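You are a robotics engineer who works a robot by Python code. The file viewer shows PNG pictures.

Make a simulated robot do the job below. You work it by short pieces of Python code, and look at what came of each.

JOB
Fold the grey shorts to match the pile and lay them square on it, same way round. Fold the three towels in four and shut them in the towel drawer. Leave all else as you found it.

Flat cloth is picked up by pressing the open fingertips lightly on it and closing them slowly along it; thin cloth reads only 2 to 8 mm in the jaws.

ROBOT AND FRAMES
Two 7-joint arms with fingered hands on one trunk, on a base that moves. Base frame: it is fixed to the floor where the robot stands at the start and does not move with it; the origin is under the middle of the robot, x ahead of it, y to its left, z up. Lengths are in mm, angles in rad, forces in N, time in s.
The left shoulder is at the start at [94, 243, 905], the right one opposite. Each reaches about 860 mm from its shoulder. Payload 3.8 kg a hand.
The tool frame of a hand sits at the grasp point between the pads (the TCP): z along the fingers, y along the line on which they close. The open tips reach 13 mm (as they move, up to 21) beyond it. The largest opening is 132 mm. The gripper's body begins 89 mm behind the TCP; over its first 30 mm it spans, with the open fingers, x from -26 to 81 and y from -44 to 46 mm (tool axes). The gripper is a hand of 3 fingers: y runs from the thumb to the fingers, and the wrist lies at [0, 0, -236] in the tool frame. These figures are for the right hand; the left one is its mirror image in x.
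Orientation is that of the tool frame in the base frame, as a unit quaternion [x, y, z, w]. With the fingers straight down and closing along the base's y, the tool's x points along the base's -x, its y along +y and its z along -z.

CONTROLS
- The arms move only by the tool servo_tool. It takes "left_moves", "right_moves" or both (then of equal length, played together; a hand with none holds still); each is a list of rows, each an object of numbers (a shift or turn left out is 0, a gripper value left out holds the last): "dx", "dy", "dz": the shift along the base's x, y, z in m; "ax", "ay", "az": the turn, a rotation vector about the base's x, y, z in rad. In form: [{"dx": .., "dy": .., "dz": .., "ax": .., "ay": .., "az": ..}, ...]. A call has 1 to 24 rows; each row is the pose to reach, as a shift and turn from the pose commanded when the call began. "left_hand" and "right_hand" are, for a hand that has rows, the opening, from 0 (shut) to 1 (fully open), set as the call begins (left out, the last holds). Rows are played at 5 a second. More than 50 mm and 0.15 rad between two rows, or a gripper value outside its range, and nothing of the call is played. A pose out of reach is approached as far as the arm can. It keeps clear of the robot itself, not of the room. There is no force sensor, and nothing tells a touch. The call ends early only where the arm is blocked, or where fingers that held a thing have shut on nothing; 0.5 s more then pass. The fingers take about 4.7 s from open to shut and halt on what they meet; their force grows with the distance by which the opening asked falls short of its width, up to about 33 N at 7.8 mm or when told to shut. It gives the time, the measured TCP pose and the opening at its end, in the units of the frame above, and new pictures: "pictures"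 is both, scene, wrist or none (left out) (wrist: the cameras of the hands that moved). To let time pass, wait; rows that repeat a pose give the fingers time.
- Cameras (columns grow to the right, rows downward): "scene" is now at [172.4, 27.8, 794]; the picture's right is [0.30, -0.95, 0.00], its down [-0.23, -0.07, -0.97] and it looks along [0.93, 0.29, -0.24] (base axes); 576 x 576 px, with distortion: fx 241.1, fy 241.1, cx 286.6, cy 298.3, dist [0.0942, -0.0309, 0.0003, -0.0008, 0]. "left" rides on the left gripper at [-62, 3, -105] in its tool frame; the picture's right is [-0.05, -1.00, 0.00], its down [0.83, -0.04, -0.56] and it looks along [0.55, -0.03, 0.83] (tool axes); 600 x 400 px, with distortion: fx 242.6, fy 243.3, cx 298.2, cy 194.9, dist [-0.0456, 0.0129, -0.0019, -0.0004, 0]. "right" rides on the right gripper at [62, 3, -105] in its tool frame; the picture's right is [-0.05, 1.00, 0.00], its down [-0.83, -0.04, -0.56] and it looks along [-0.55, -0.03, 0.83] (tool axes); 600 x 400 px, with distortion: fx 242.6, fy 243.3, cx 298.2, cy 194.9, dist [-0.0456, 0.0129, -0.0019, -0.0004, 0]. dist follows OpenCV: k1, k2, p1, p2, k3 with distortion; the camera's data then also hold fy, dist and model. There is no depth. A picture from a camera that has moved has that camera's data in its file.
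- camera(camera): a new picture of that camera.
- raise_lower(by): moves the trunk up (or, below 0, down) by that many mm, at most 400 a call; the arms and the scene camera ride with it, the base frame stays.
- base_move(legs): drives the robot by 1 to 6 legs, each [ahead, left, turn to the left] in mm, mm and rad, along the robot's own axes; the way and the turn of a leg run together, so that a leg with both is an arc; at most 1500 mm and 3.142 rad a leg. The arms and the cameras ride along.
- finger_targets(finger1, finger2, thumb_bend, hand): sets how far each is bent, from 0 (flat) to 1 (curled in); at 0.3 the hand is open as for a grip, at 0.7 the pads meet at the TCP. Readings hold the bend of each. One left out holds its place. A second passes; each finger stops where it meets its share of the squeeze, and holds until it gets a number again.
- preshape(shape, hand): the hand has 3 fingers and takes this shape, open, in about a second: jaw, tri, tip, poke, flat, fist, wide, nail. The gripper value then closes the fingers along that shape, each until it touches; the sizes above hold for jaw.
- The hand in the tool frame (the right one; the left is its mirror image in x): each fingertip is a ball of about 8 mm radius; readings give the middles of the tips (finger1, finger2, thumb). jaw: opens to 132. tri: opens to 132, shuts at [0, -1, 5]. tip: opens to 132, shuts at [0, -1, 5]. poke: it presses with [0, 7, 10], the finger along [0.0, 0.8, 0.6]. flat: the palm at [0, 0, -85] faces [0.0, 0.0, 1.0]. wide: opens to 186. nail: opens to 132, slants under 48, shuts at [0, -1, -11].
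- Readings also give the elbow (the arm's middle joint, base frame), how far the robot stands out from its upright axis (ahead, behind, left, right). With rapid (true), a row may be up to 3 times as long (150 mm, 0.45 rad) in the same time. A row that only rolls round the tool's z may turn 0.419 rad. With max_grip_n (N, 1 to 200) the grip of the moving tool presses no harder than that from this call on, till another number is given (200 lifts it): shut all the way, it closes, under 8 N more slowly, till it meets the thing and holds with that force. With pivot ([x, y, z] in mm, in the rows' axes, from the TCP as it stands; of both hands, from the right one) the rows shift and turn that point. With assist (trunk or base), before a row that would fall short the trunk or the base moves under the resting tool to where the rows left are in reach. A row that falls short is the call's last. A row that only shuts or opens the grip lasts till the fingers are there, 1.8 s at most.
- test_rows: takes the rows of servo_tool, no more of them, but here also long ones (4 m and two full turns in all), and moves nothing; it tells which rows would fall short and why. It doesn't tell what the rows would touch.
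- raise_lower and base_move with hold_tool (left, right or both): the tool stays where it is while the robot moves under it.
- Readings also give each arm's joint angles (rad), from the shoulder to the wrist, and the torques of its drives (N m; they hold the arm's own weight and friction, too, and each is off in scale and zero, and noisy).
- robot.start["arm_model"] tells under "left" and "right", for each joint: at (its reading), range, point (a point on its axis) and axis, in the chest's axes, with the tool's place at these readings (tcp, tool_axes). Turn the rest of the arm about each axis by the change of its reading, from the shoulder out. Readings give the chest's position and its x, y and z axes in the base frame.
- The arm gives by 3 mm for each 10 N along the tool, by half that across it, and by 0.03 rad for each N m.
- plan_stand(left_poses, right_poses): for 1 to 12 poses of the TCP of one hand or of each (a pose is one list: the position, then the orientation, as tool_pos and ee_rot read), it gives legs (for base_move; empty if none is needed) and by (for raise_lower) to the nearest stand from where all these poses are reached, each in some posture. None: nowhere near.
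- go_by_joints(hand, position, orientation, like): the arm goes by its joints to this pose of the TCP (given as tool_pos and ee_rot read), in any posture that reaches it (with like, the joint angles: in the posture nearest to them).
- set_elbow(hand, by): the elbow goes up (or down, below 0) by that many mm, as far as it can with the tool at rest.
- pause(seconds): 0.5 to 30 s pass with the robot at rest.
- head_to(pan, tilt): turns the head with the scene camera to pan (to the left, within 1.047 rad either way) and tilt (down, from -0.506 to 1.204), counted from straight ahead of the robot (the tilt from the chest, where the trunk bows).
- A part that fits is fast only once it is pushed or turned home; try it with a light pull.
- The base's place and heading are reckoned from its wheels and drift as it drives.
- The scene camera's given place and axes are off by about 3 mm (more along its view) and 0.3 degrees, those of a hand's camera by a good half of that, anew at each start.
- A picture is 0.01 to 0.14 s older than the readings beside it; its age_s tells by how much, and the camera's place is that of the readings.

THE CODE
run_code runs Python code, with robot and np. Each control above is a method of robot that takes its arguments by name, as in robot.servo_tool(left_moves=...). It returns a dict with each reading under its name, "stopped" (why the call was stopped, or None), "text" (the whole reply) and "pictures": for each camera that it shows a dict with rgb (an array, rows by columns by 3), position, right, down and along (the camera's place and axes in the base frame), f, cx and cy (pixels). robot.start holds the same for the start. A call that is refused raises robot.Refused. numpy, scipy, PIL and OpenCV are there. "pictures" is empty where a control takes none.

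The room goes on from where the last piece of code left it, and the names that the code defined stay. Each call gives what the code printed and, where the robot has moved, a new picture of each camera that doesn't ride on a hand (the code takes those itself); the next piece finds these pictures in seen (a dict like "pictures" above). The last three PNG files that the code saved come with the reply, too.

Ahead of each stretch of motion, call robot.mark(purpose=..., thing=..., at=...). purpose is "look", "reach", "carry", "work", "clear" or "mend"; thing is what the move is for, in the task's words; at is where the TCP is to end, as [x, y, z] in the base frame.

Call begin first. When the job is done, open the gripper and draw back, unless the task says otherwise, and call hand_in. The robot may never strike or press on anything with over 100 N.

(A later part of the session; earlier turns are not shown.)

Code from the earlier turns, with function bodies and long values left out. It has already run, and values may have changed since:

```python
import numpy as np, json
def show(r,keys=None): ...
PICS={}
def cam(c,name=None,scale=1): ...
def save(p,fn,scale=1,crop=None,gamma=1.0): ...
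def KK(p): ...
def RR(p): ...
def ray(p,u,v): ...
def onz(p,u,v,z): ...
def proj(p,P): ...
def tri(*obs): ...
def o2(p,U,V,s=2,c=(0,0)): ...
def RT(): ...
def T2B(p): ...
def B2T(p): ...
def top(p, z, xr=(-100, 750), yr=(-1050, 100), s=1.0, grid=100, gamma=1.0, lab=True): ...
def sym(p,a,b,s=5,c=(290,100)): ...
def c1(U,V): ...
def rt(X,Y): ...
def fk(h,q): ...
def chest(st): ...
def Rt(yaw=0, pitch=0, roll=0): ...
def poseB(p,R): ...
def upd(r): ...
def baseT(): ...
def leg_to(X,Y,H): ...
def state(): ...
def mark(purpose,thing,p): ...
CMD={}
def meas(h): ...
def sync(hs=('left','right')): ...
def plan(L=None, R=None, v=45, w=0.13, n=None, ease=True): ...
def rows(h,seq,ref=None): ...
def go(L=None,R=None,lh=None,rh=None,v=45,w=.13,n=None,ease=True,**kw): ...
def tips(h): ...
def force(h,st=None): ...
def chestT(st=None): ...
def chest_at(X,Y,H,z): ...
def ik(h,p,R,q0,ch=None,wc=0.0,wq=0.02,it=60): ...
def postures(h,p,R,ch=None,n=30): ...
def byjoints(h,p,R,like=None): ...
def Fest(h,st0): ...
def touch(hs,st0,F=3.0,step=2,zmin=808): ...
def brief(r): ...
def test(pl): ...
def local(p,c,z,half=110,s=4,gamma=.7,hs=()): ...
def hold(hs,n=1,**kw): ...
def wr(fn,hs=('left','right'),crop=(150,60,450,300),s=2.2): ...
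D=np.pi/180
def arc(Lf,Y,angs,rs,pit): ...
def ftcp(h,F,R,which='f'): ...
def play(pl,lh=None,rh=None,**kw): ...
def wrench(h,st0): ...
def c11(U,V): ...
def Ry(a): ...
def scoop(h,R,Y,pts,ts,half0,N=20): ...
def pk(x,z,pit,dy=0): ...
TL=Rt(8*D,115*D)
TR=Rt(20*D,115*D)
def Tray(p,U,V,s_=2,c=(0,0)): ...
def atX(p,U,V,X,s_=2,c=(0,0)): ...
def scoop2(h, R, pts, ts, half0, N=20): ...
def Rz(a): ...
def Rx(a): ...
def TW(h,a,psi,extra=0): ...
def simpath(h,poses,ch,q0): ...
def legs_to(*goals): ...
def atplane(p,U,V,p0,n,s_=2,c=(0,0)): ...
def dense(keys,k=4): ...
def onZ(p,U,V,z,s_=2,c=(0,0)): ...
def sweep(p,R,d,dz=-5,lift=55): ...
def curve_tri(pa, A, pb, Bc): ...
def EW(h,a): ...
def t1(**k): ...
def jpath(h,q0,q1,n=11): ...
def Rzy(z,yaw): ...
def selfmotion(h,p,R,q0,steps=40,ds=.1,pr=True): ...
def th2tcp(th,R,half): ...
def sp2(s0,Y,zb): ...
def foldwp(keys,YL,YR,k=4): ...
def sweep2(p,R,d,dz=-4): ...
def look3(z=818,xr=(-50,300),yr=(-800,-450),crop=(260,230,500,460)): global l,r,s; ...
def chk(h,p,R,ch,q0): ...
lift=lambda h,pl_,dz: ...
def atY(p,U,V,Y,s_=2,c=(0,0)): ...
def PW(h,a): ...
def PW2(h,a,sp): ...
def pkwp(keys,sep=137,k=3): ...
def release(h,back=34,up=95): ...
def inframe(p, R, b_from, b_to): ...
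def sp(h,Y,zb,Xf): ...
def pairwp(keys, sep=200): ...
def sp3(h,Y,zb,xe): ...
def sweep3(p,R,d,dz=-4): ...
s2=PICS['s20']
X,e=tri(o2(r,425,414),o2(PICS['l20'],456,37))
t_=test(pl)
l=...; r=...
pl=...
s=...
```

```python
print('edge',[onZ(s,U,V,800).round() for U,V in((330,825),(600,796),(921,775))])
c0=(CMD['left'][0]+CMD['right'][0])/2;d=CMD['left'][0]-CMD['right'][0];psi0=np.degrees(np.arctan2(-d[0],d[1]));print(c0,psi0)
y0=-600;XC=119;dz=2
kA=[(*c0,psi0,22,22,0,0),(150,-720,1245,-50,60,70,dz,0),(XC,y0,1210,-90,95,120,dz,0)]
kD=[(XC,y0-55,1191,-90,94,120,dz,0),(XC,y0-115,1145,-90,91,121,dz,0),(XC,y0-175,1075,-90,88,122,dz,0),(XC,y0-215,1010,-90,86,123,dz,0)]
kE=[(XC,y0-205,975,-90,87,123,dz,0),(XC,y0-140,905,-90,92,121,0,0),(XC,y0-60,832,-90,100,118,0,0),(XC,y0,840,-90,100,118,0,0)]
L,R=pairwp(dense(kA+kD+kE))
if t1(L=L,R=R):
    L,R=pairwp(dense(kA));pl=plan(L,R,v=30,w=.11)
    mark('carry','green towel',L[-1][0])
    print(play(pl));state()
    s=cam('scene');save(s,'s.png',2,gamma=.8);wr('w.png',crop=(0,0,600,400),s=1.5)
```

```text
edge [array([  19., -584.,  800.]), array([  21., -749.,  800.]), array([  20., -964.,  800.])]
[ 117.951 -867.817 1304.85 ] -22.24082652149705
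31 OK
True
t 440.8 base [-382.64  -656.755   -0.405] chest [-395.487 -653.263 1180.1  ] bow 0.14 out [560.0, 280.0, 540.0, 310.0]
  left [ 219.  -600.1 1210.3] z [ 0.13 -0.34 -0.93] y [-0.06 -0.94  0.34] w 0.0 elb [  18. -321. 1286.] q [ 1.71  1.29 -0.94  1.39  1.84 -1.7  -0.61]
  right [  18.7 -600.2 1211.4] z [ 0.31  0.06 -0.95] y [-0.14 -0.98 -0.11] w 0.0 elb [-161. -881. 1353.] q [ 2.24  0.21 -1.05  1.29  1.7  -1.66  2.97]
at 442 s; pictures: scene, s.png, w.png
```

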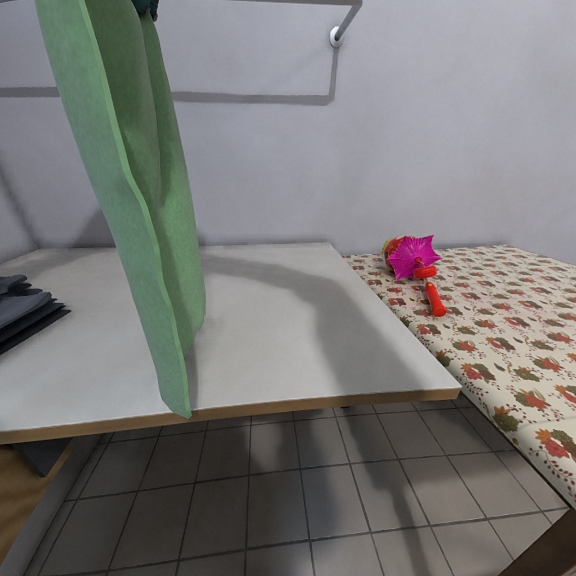

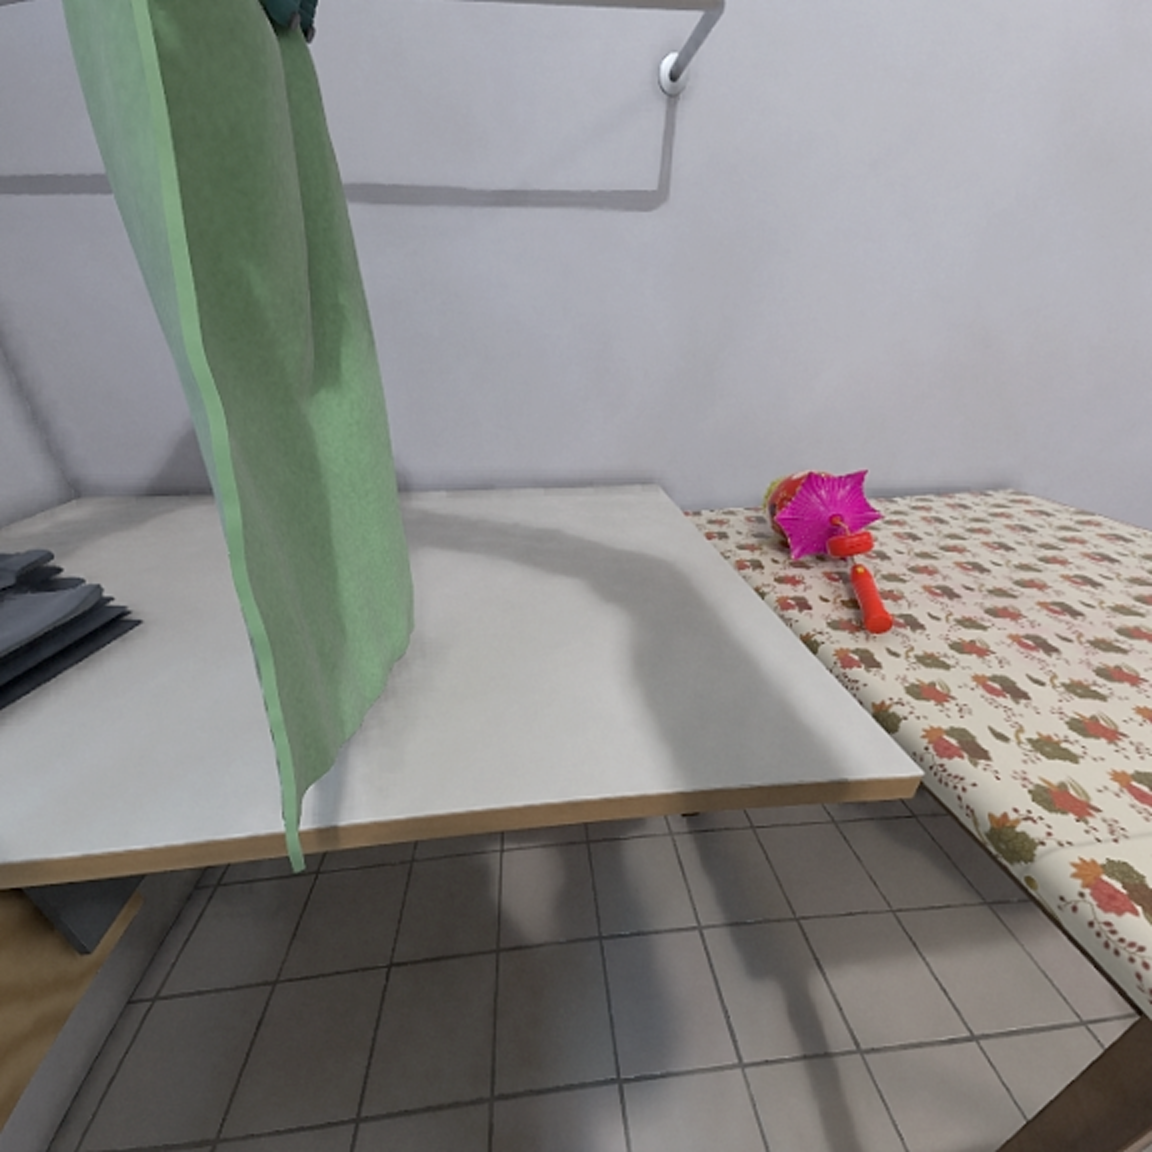

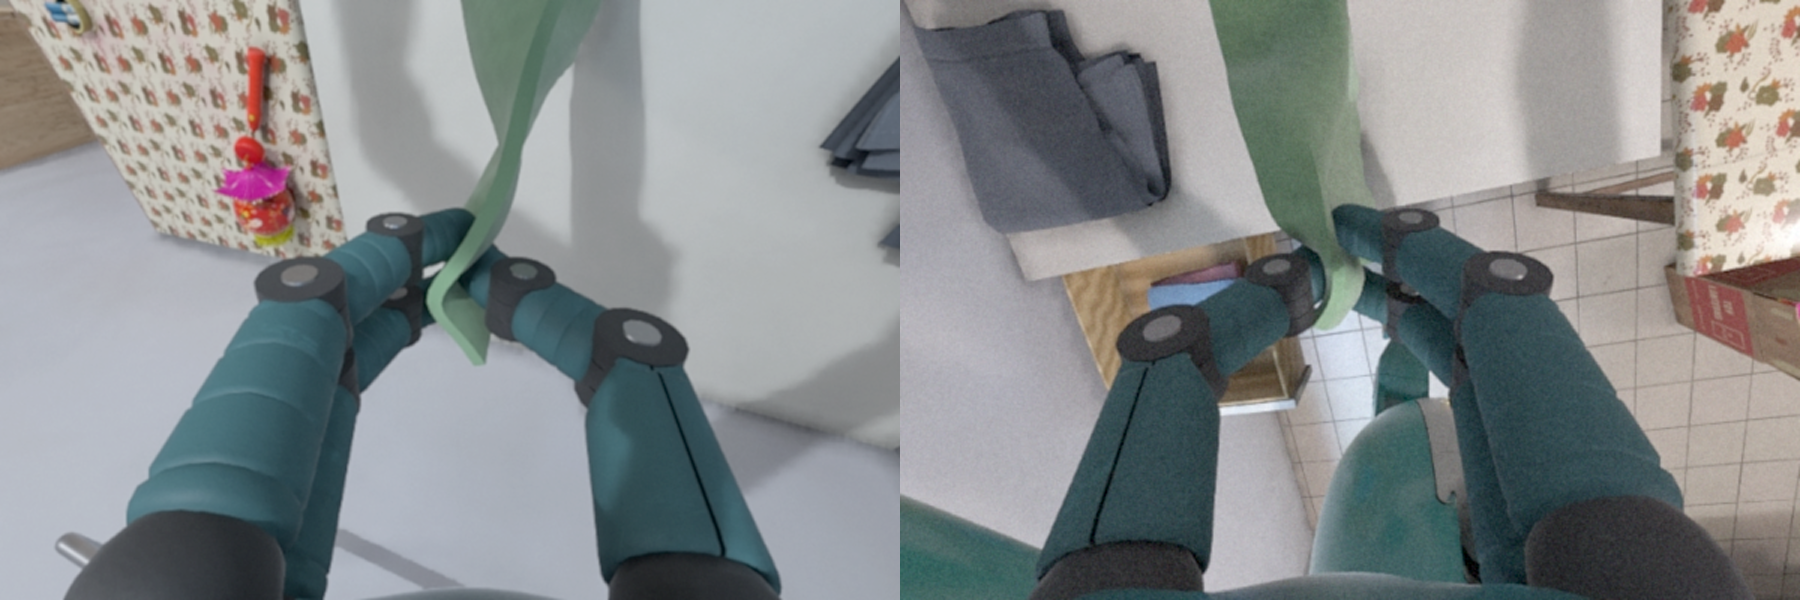

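```python
for z in(800,810,820): print(z,[onZ(s,U,V,z).round() for U,V in((412,630),(298,872))])
L,R=pairwp(dense([kA[-1]]+kD));pl=t1(L=L,R=R,v=25)
if pl:
    mark('work','green towel',L[-1][0])
    print(play(pl));state()
    look3(z=803,xr=(-80,320),yr=(-920,-520),crop=(170,180,430,460))
```

```text
800 [array([ 235., -590.,  800.]), array([  -9., -577.,  800.])]
810 [array([ 219., -594.,  810.]), array([ -16., -582.,  810.])]
820 [array([ 203., -599.,  820.]), array([ -23., -587.,  820.])]
14 OK
True
t 447.7 base [-382.64  -656.755   -0.405] chest [-396.283 -652.798 1180.8  ] bow 0.14 out [640.0, 280.0, 450.0, 390.0]
  left [ 218.6 -815.8 1010.6] z [ 0.13 -0.49 -0.86] y [-0.06 -0.87  0.48] w 0.0 elb [  59. -433. 1184.] q [ 1.48  0.85 -1.07  1.37  1.56 -1.16 -0.39]
  right [  18.6 -815.1 1011.6] z [ 0.31  0.1  -0.94] y [-0.14 -0.98 -0.16] w 0.0 elb [ -204. -1098.  1216.] q [ 1.64  0.74 -1.19  1.95  1.4  -1.4   2.9 ]
at 448 s; pictures: scene, s.png, w.png, t.png
```

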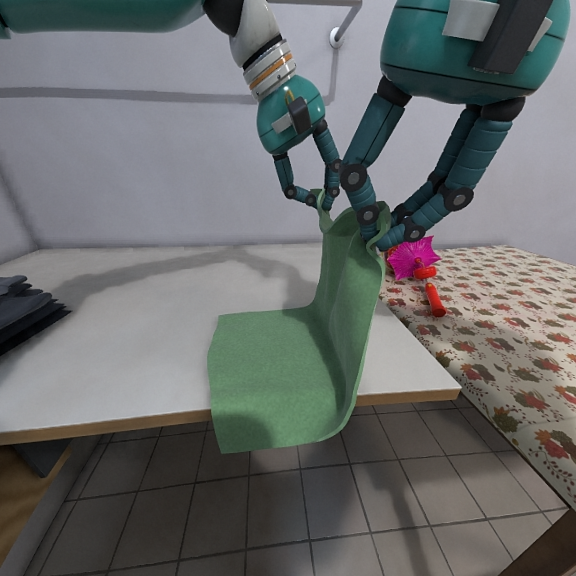

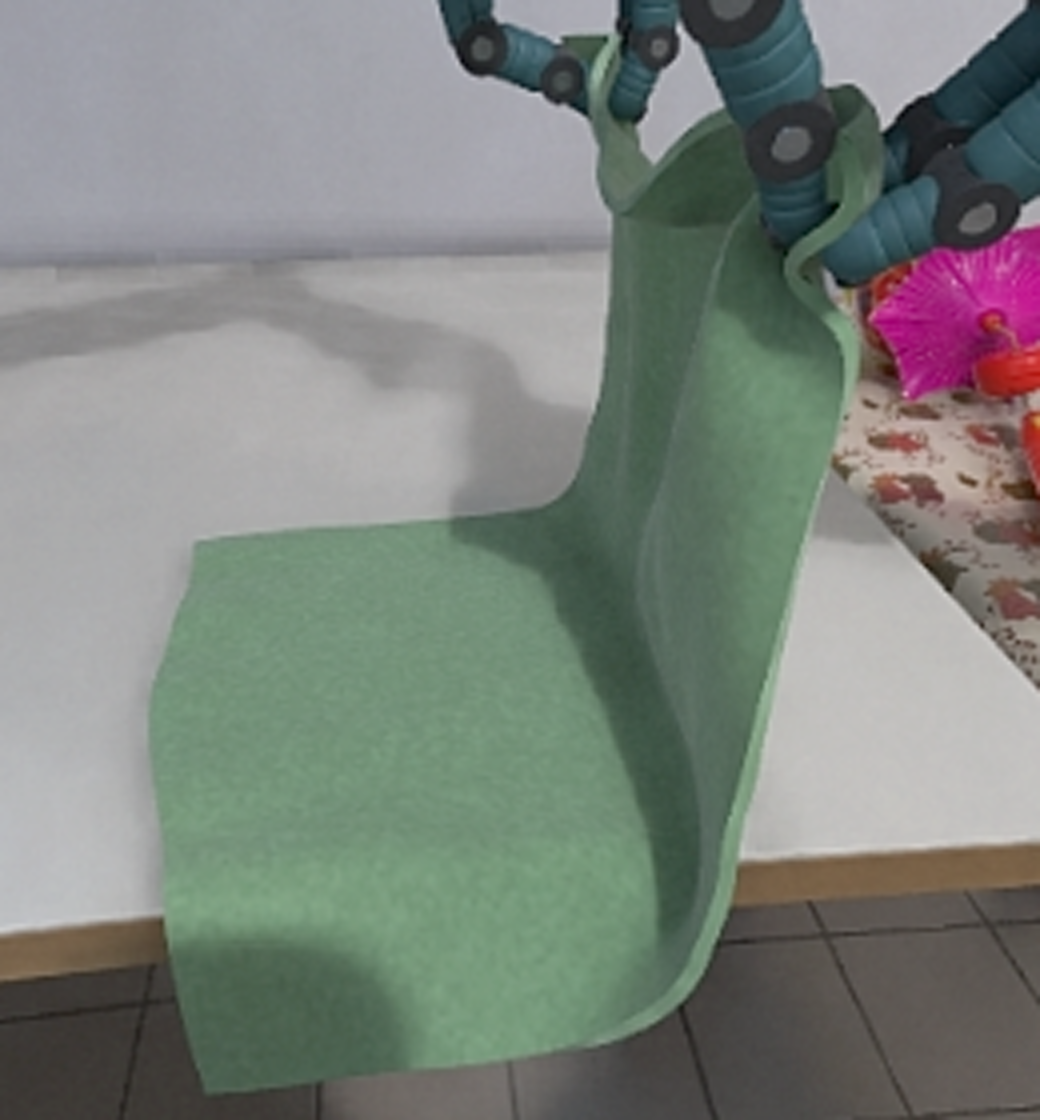

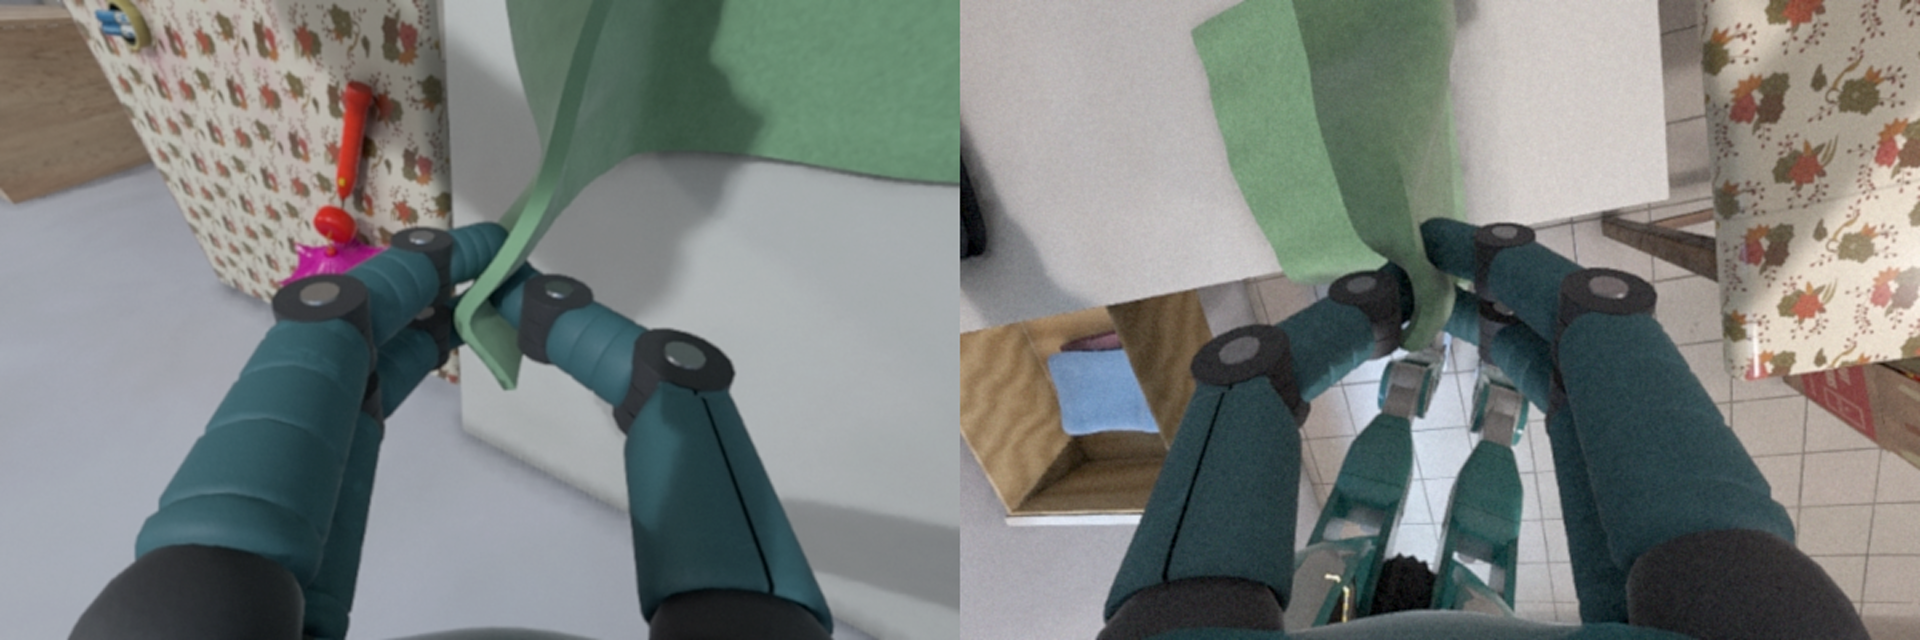

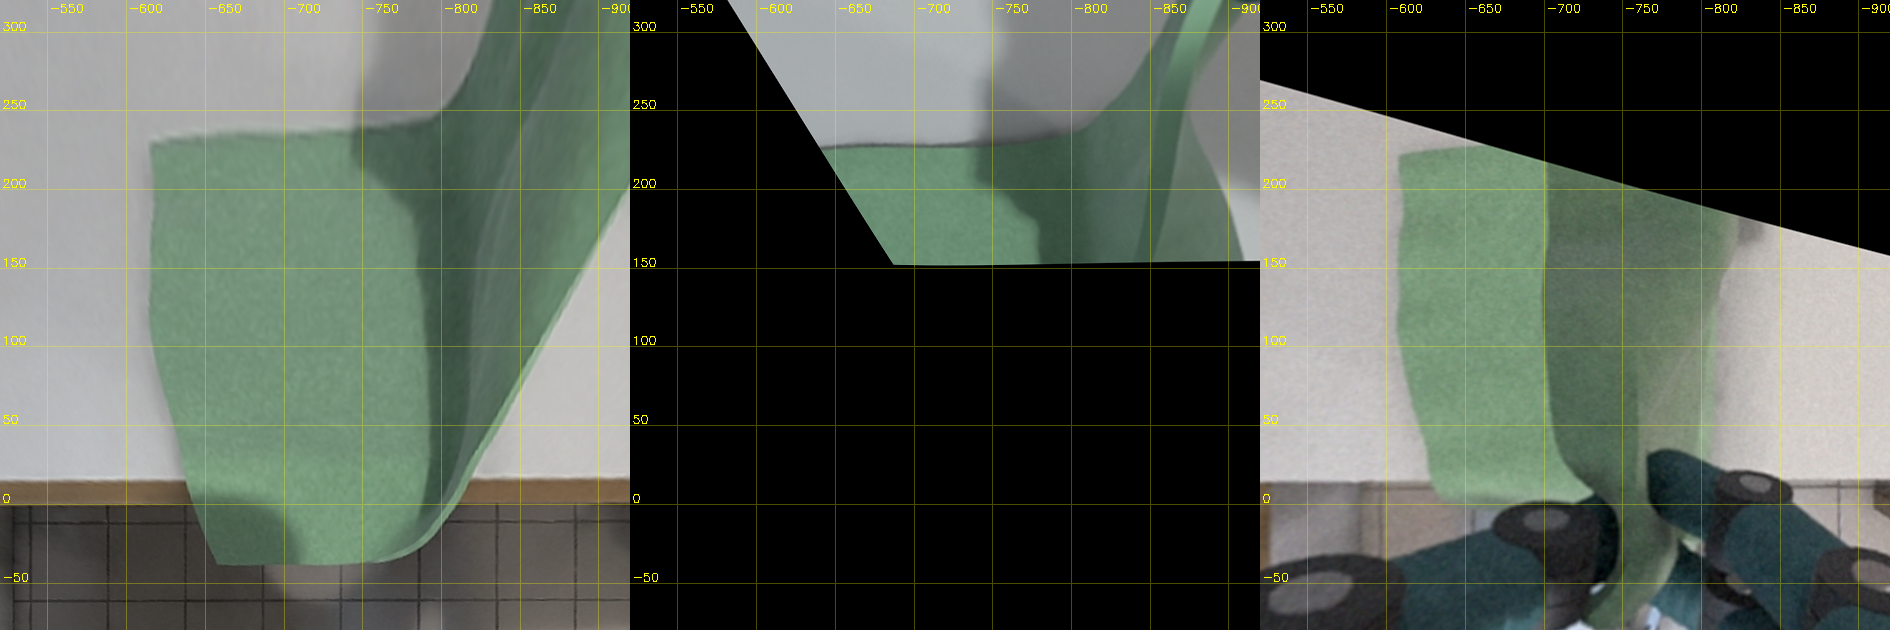

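```python
def pairwp2(keys):
    L=[];R=[]
    for xl,xr,y,z,aL,aR,dz,dy in dense(keys):
        L.append(((xl,y,z),TW('left',aL,-90)));R.append(((xr,y+dy,z+dz),TW('right',aR,-90)))
    return L,R
kE=[(219,19,-815,1010,86,123,2,0),(212,8,-800,972,87,123,2,-4),(203,-6,-738,905,92,121,0,-12),(199,-13,-687,855,98,119,-2,-17),(198,-14,-659,832,100,118,-3,-19)]
L,R=pairwp2(kE);pl=t1(L=L,R=R,v=22)
if pl:
    mark('work','green towel',L[-1][0])
    print(play(pl));state()
    look3(z=806,xr=(-80,320),yr=(-920,-520),crop=(170,250,430,500))
```

```text
12 OK
True
t 451.3 base [-382.64  -656.755   -0.405] chest [-396.185 -653.081 1180.6  ] bow 0.14 out [560.0, 280.0, 530.0, 310.0]
  left [ 197.6 -658.8  832.2] z [ 0.13 -0.26 -0.96] y [-0.06 -0.97  0.25] w 0.0 elb [  34. -339. 1131.] q [ 1.19  1.05 -1.23  1.59  1.38 -1.05 -0.41]
  right [ -14.2 -678.3  828.7] z [ 0.31  0.02 -0.95] y [-0.15 -0.99 -0.07] w 0.0 elb [-186. -964. 1018.] q [ 1.18  0.16 -1.23  1.76  0.74 -1.63  3.01]
at 451 s; pictures: scene, s.png, w.png, t.png
```

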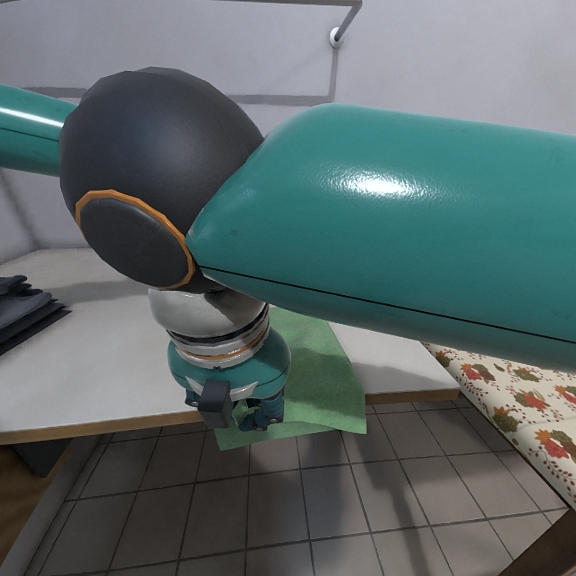

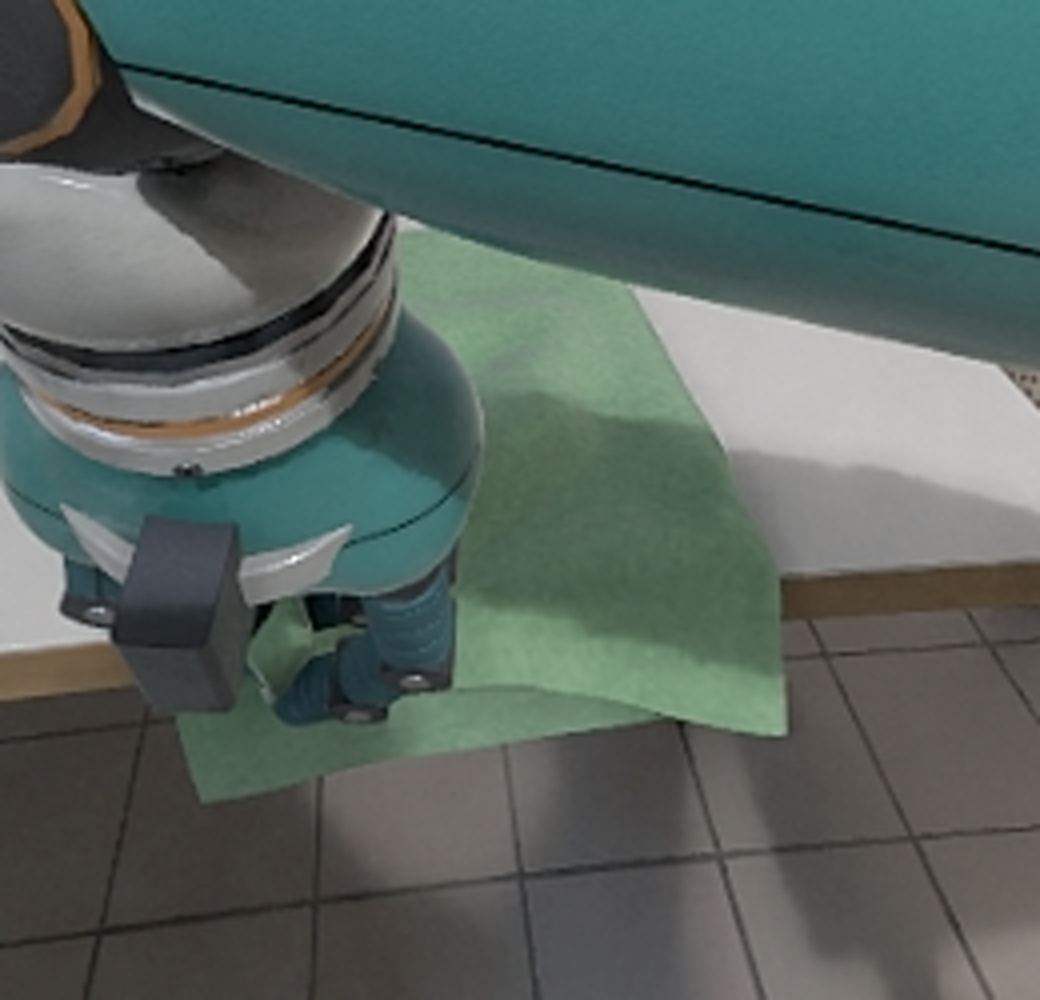

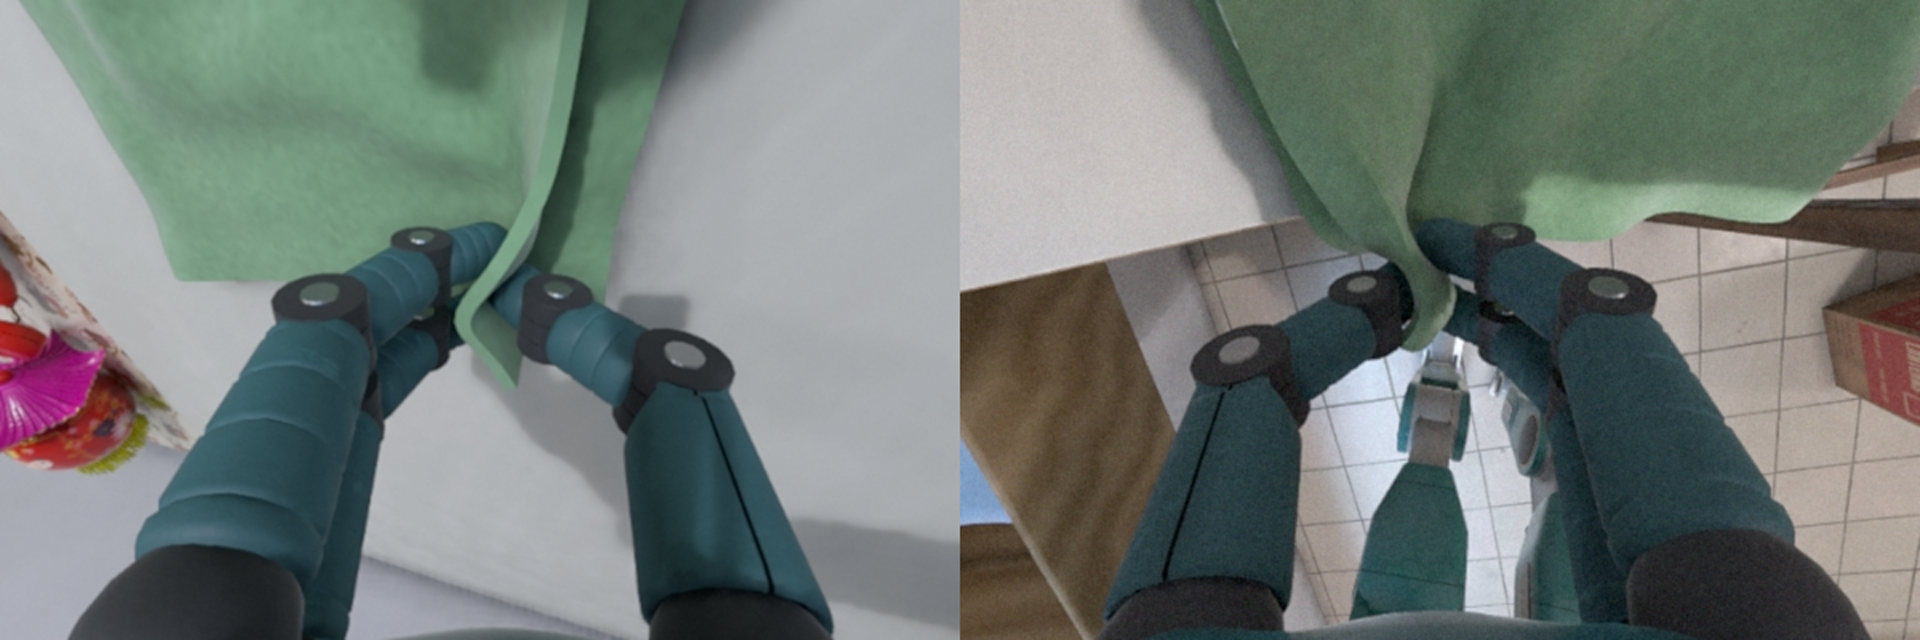

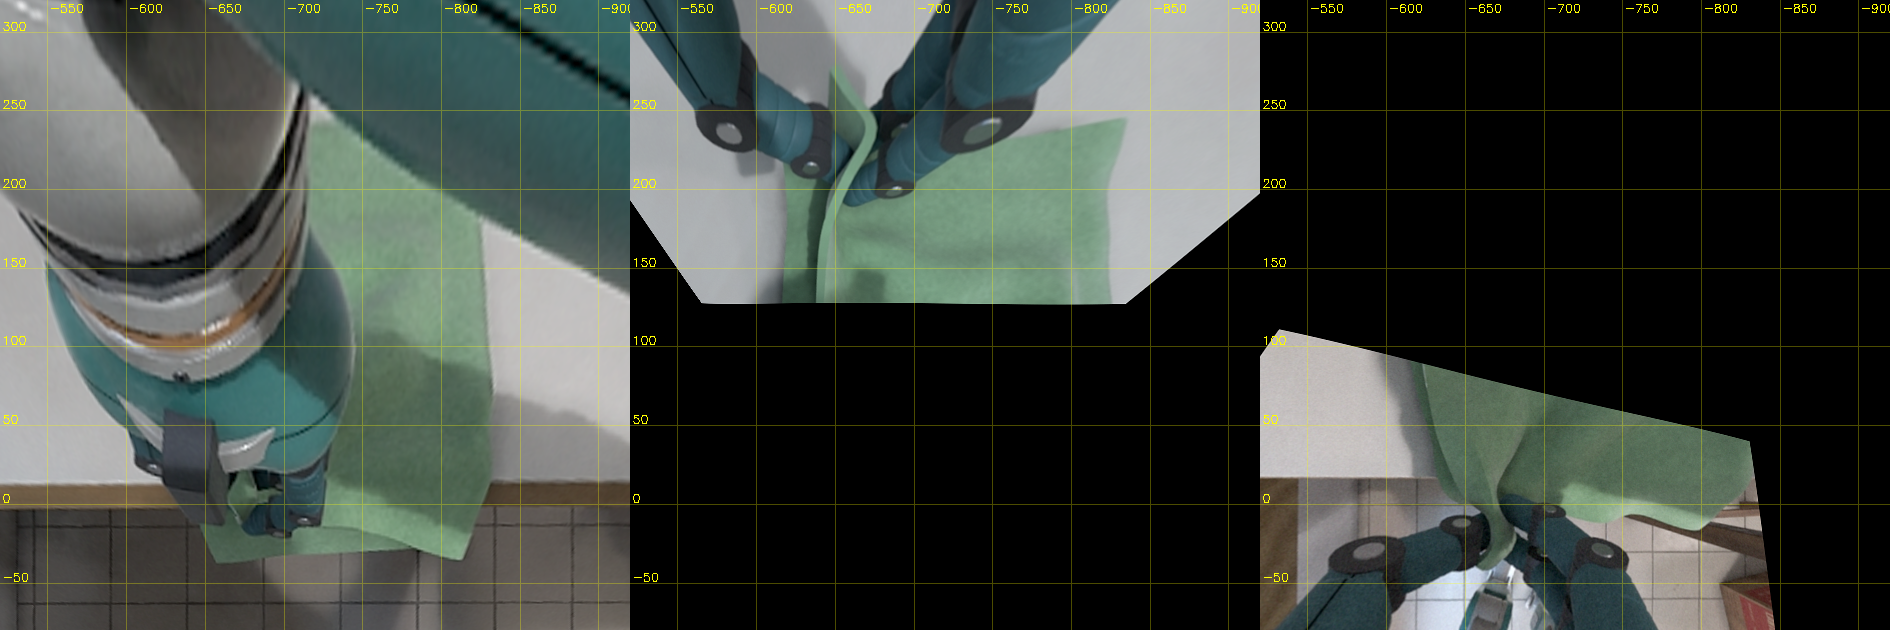

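```python
pL,pR=CMD['left'][0]+[-3,1,0],CMD['right'][0]+[-9,1,-3];RL,RR_=CMD['left'][1],CMD['right'][1]
pa=plan(L=[(pL,RL)],R=[(pR,RR_)],n=1)
pl={'left':sweep(pL,RL,(0,1,0)),'right':sweep(pR,RR_,(0,1,0),dz=-3,lift=60)}
t_=test({h:pa[h]+pl[h] for h in pa})
if 'every row' in t_['text']:
    play(pa)
    mark('clear','green towel',pl['left'][-1][0])
    print(play(pl,lh=.3,rh=.3));state()
    look3(z=808,xr=(-80,320),yr=(-920,-520),crop=(170,250,430,500))
else: print(t_['text'])
```

```text
11 rows: every row is in reach
True
t 454.5 base [-382.64  -656.755   -0.405] chest [-396.472 -652.863 1180.8  ] bow 0.14 out [540.0, 280.0, 570.0, 320.0]
  left [ 194.7 -594.4  887.3] z [ 0.13 -0.26 -0.96] y [-0.06 -0.97  0.25] w 41.2 elb [  11. -283. 1171.] q [ 1.18  1.28 -1.16  1.74  1.5  -1.09 -0.49]
  right [ -23.3 -613.1  886.2] z [ 0.31  0.02 -0.95] y [-0.15 -0.99 -0.07] w 40.7 elb [-181. -888. 1012.] q [ 1.17 -0.08 -1.07  1.7   0.65 -1.86  2.97]
at 454 s; pictures: scene, s.png, w.png, t.png
```

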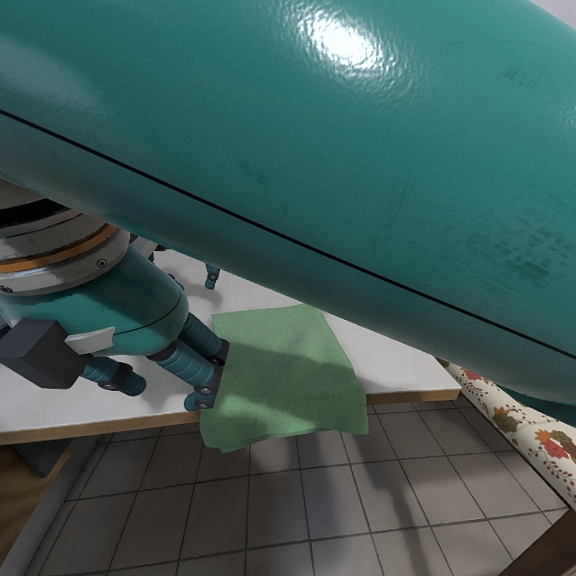

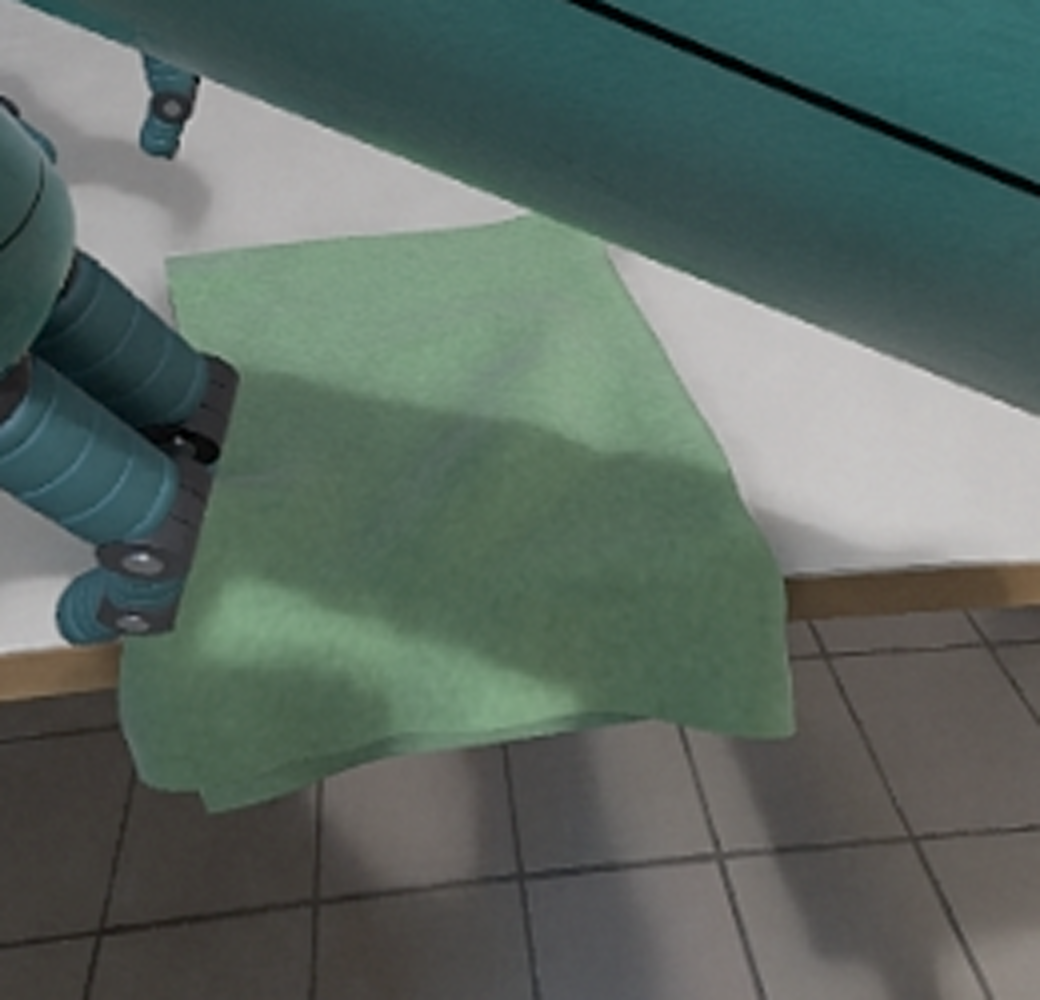

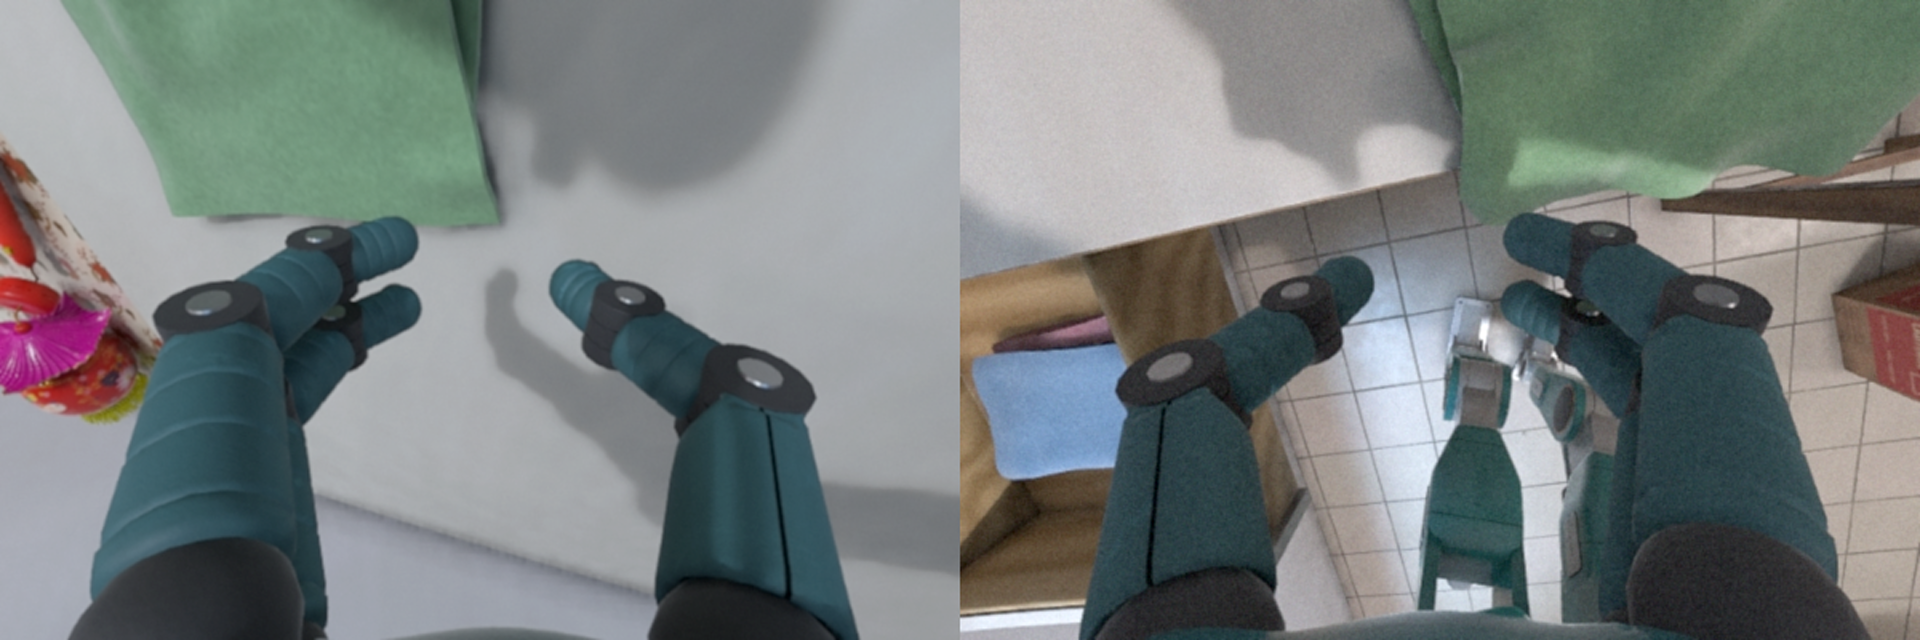

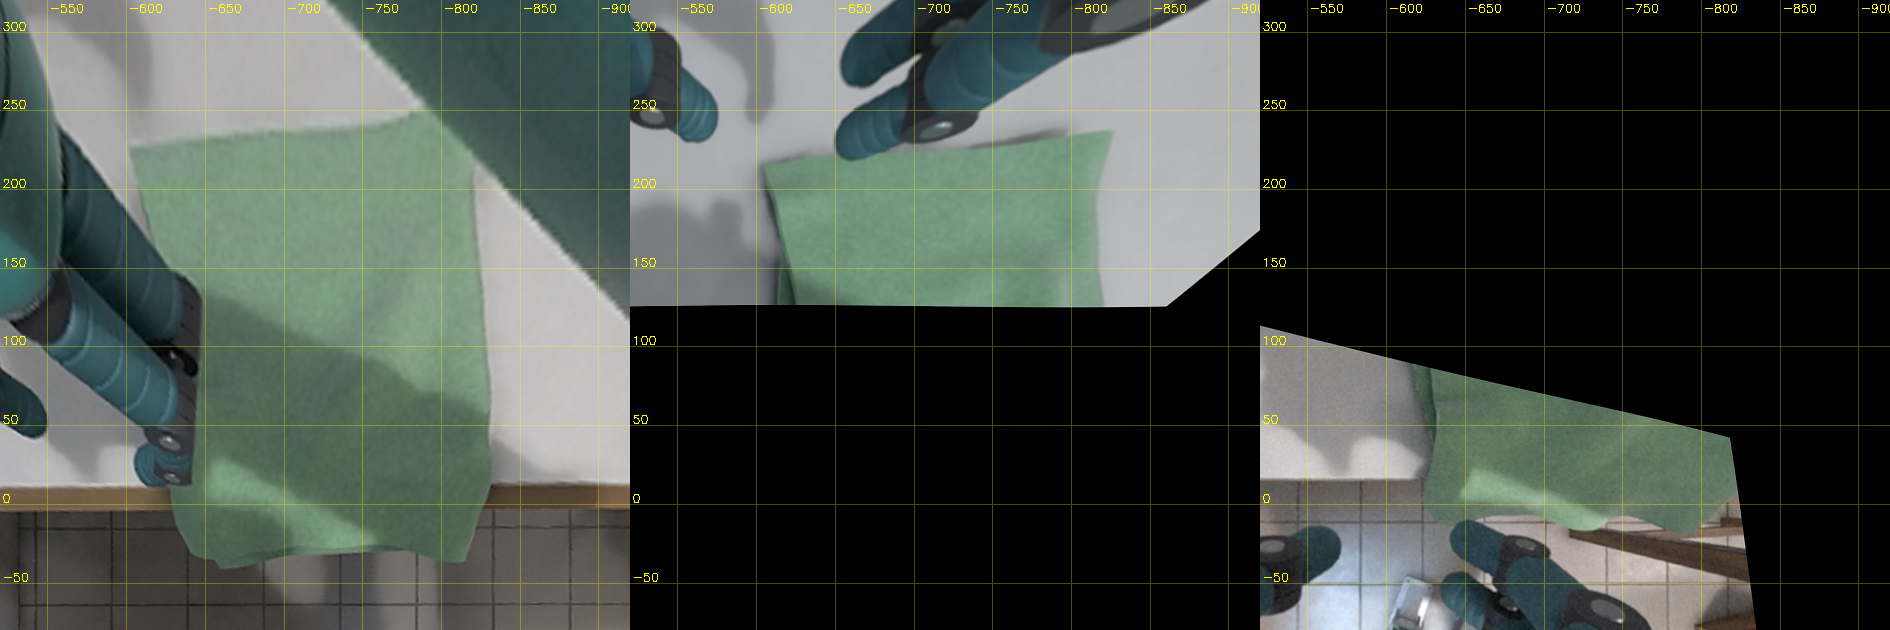

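```python
mark('reach','green towel',(-78,-640,803))
upd(robot.base_move(legs=legs_to((-396,-726,0.0)))); sync(); state()
EL=Rt(-16*D,104*D);ER=Rt(16*D,104*D)
pre={'left':np.array([-76,-642,800.]),'right':np.array([-76,-812,800.])}
pl=t1(L=[((65,-525,900),EW('left',80)),((-35,-595,855),EW('left',44)),(pre['left'],EL)],R=[((-55,-690,888),EW('right',83)),((-65,-780,845),EW('right',44)),(pre['right'],ER)])
if pl:
    print(play(pl,lh=.75,rh=.75));state()
    s=cam('scene');l=cam('left');r=cam('right');save(l,'l.png',2,gamma=.8);save(r,'r.png',2,gamma=.8);save(s,'s.png',2,gamma=.8)
```

```text
t 456.2 base [-392.927 -723.378    0.005] chest [-409.942 -726.194 1180.7  ] bow 0.14 out [540.0, 280.0, 570.0, 320.0]
  left [ 110.  -439.5  886.6] z [ 0.22 -0.19 -0.96] y [ 0.33 -0.91  0.25] w 41.2 elb [-181. -226. 1171.] q [ 1.18  1.28 -1.16  1.74  1.5  -1.09 -0.49]
  right [ -82.9 -542.7  885.6] z [ 0.27  0.14 -0.95] y [ 0.25 -0.96 -0.07] w 40.7 elb [-120. -857. 1012.] q [ 1.17 -0.08 -1.07  1.7   0.65 -1.86  2.97]
23 OK
True
t 461.2 base [-392.957 -723.6      0.005] chest [-410.596 -727.056 1180.7  ] bow 0.14 out [350.0, 280.0, 470.0, 460.0]
  left [ -76.8 -642.8  800.6] z [ 0.93 -0.27  0.24] y [-0.23  0.07  0.97] w 98.7 elb [-337. -327.  899.] q [ 0.27  0.61 -1.44  1.7  -1.76 -1.32  2.12]
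  right [ -76.3 -812.8  800.1] z [0.93 0.27 0.24] y [-0.23 -0.07  0.97] w 98.1 elb [ -232. -1105.   924.] q [ 0.62  0.58 -1.9   1.7  -1.46 -1.73  2.11]
at 461 s; pictures: scene, l.png, r.png, s.png
```

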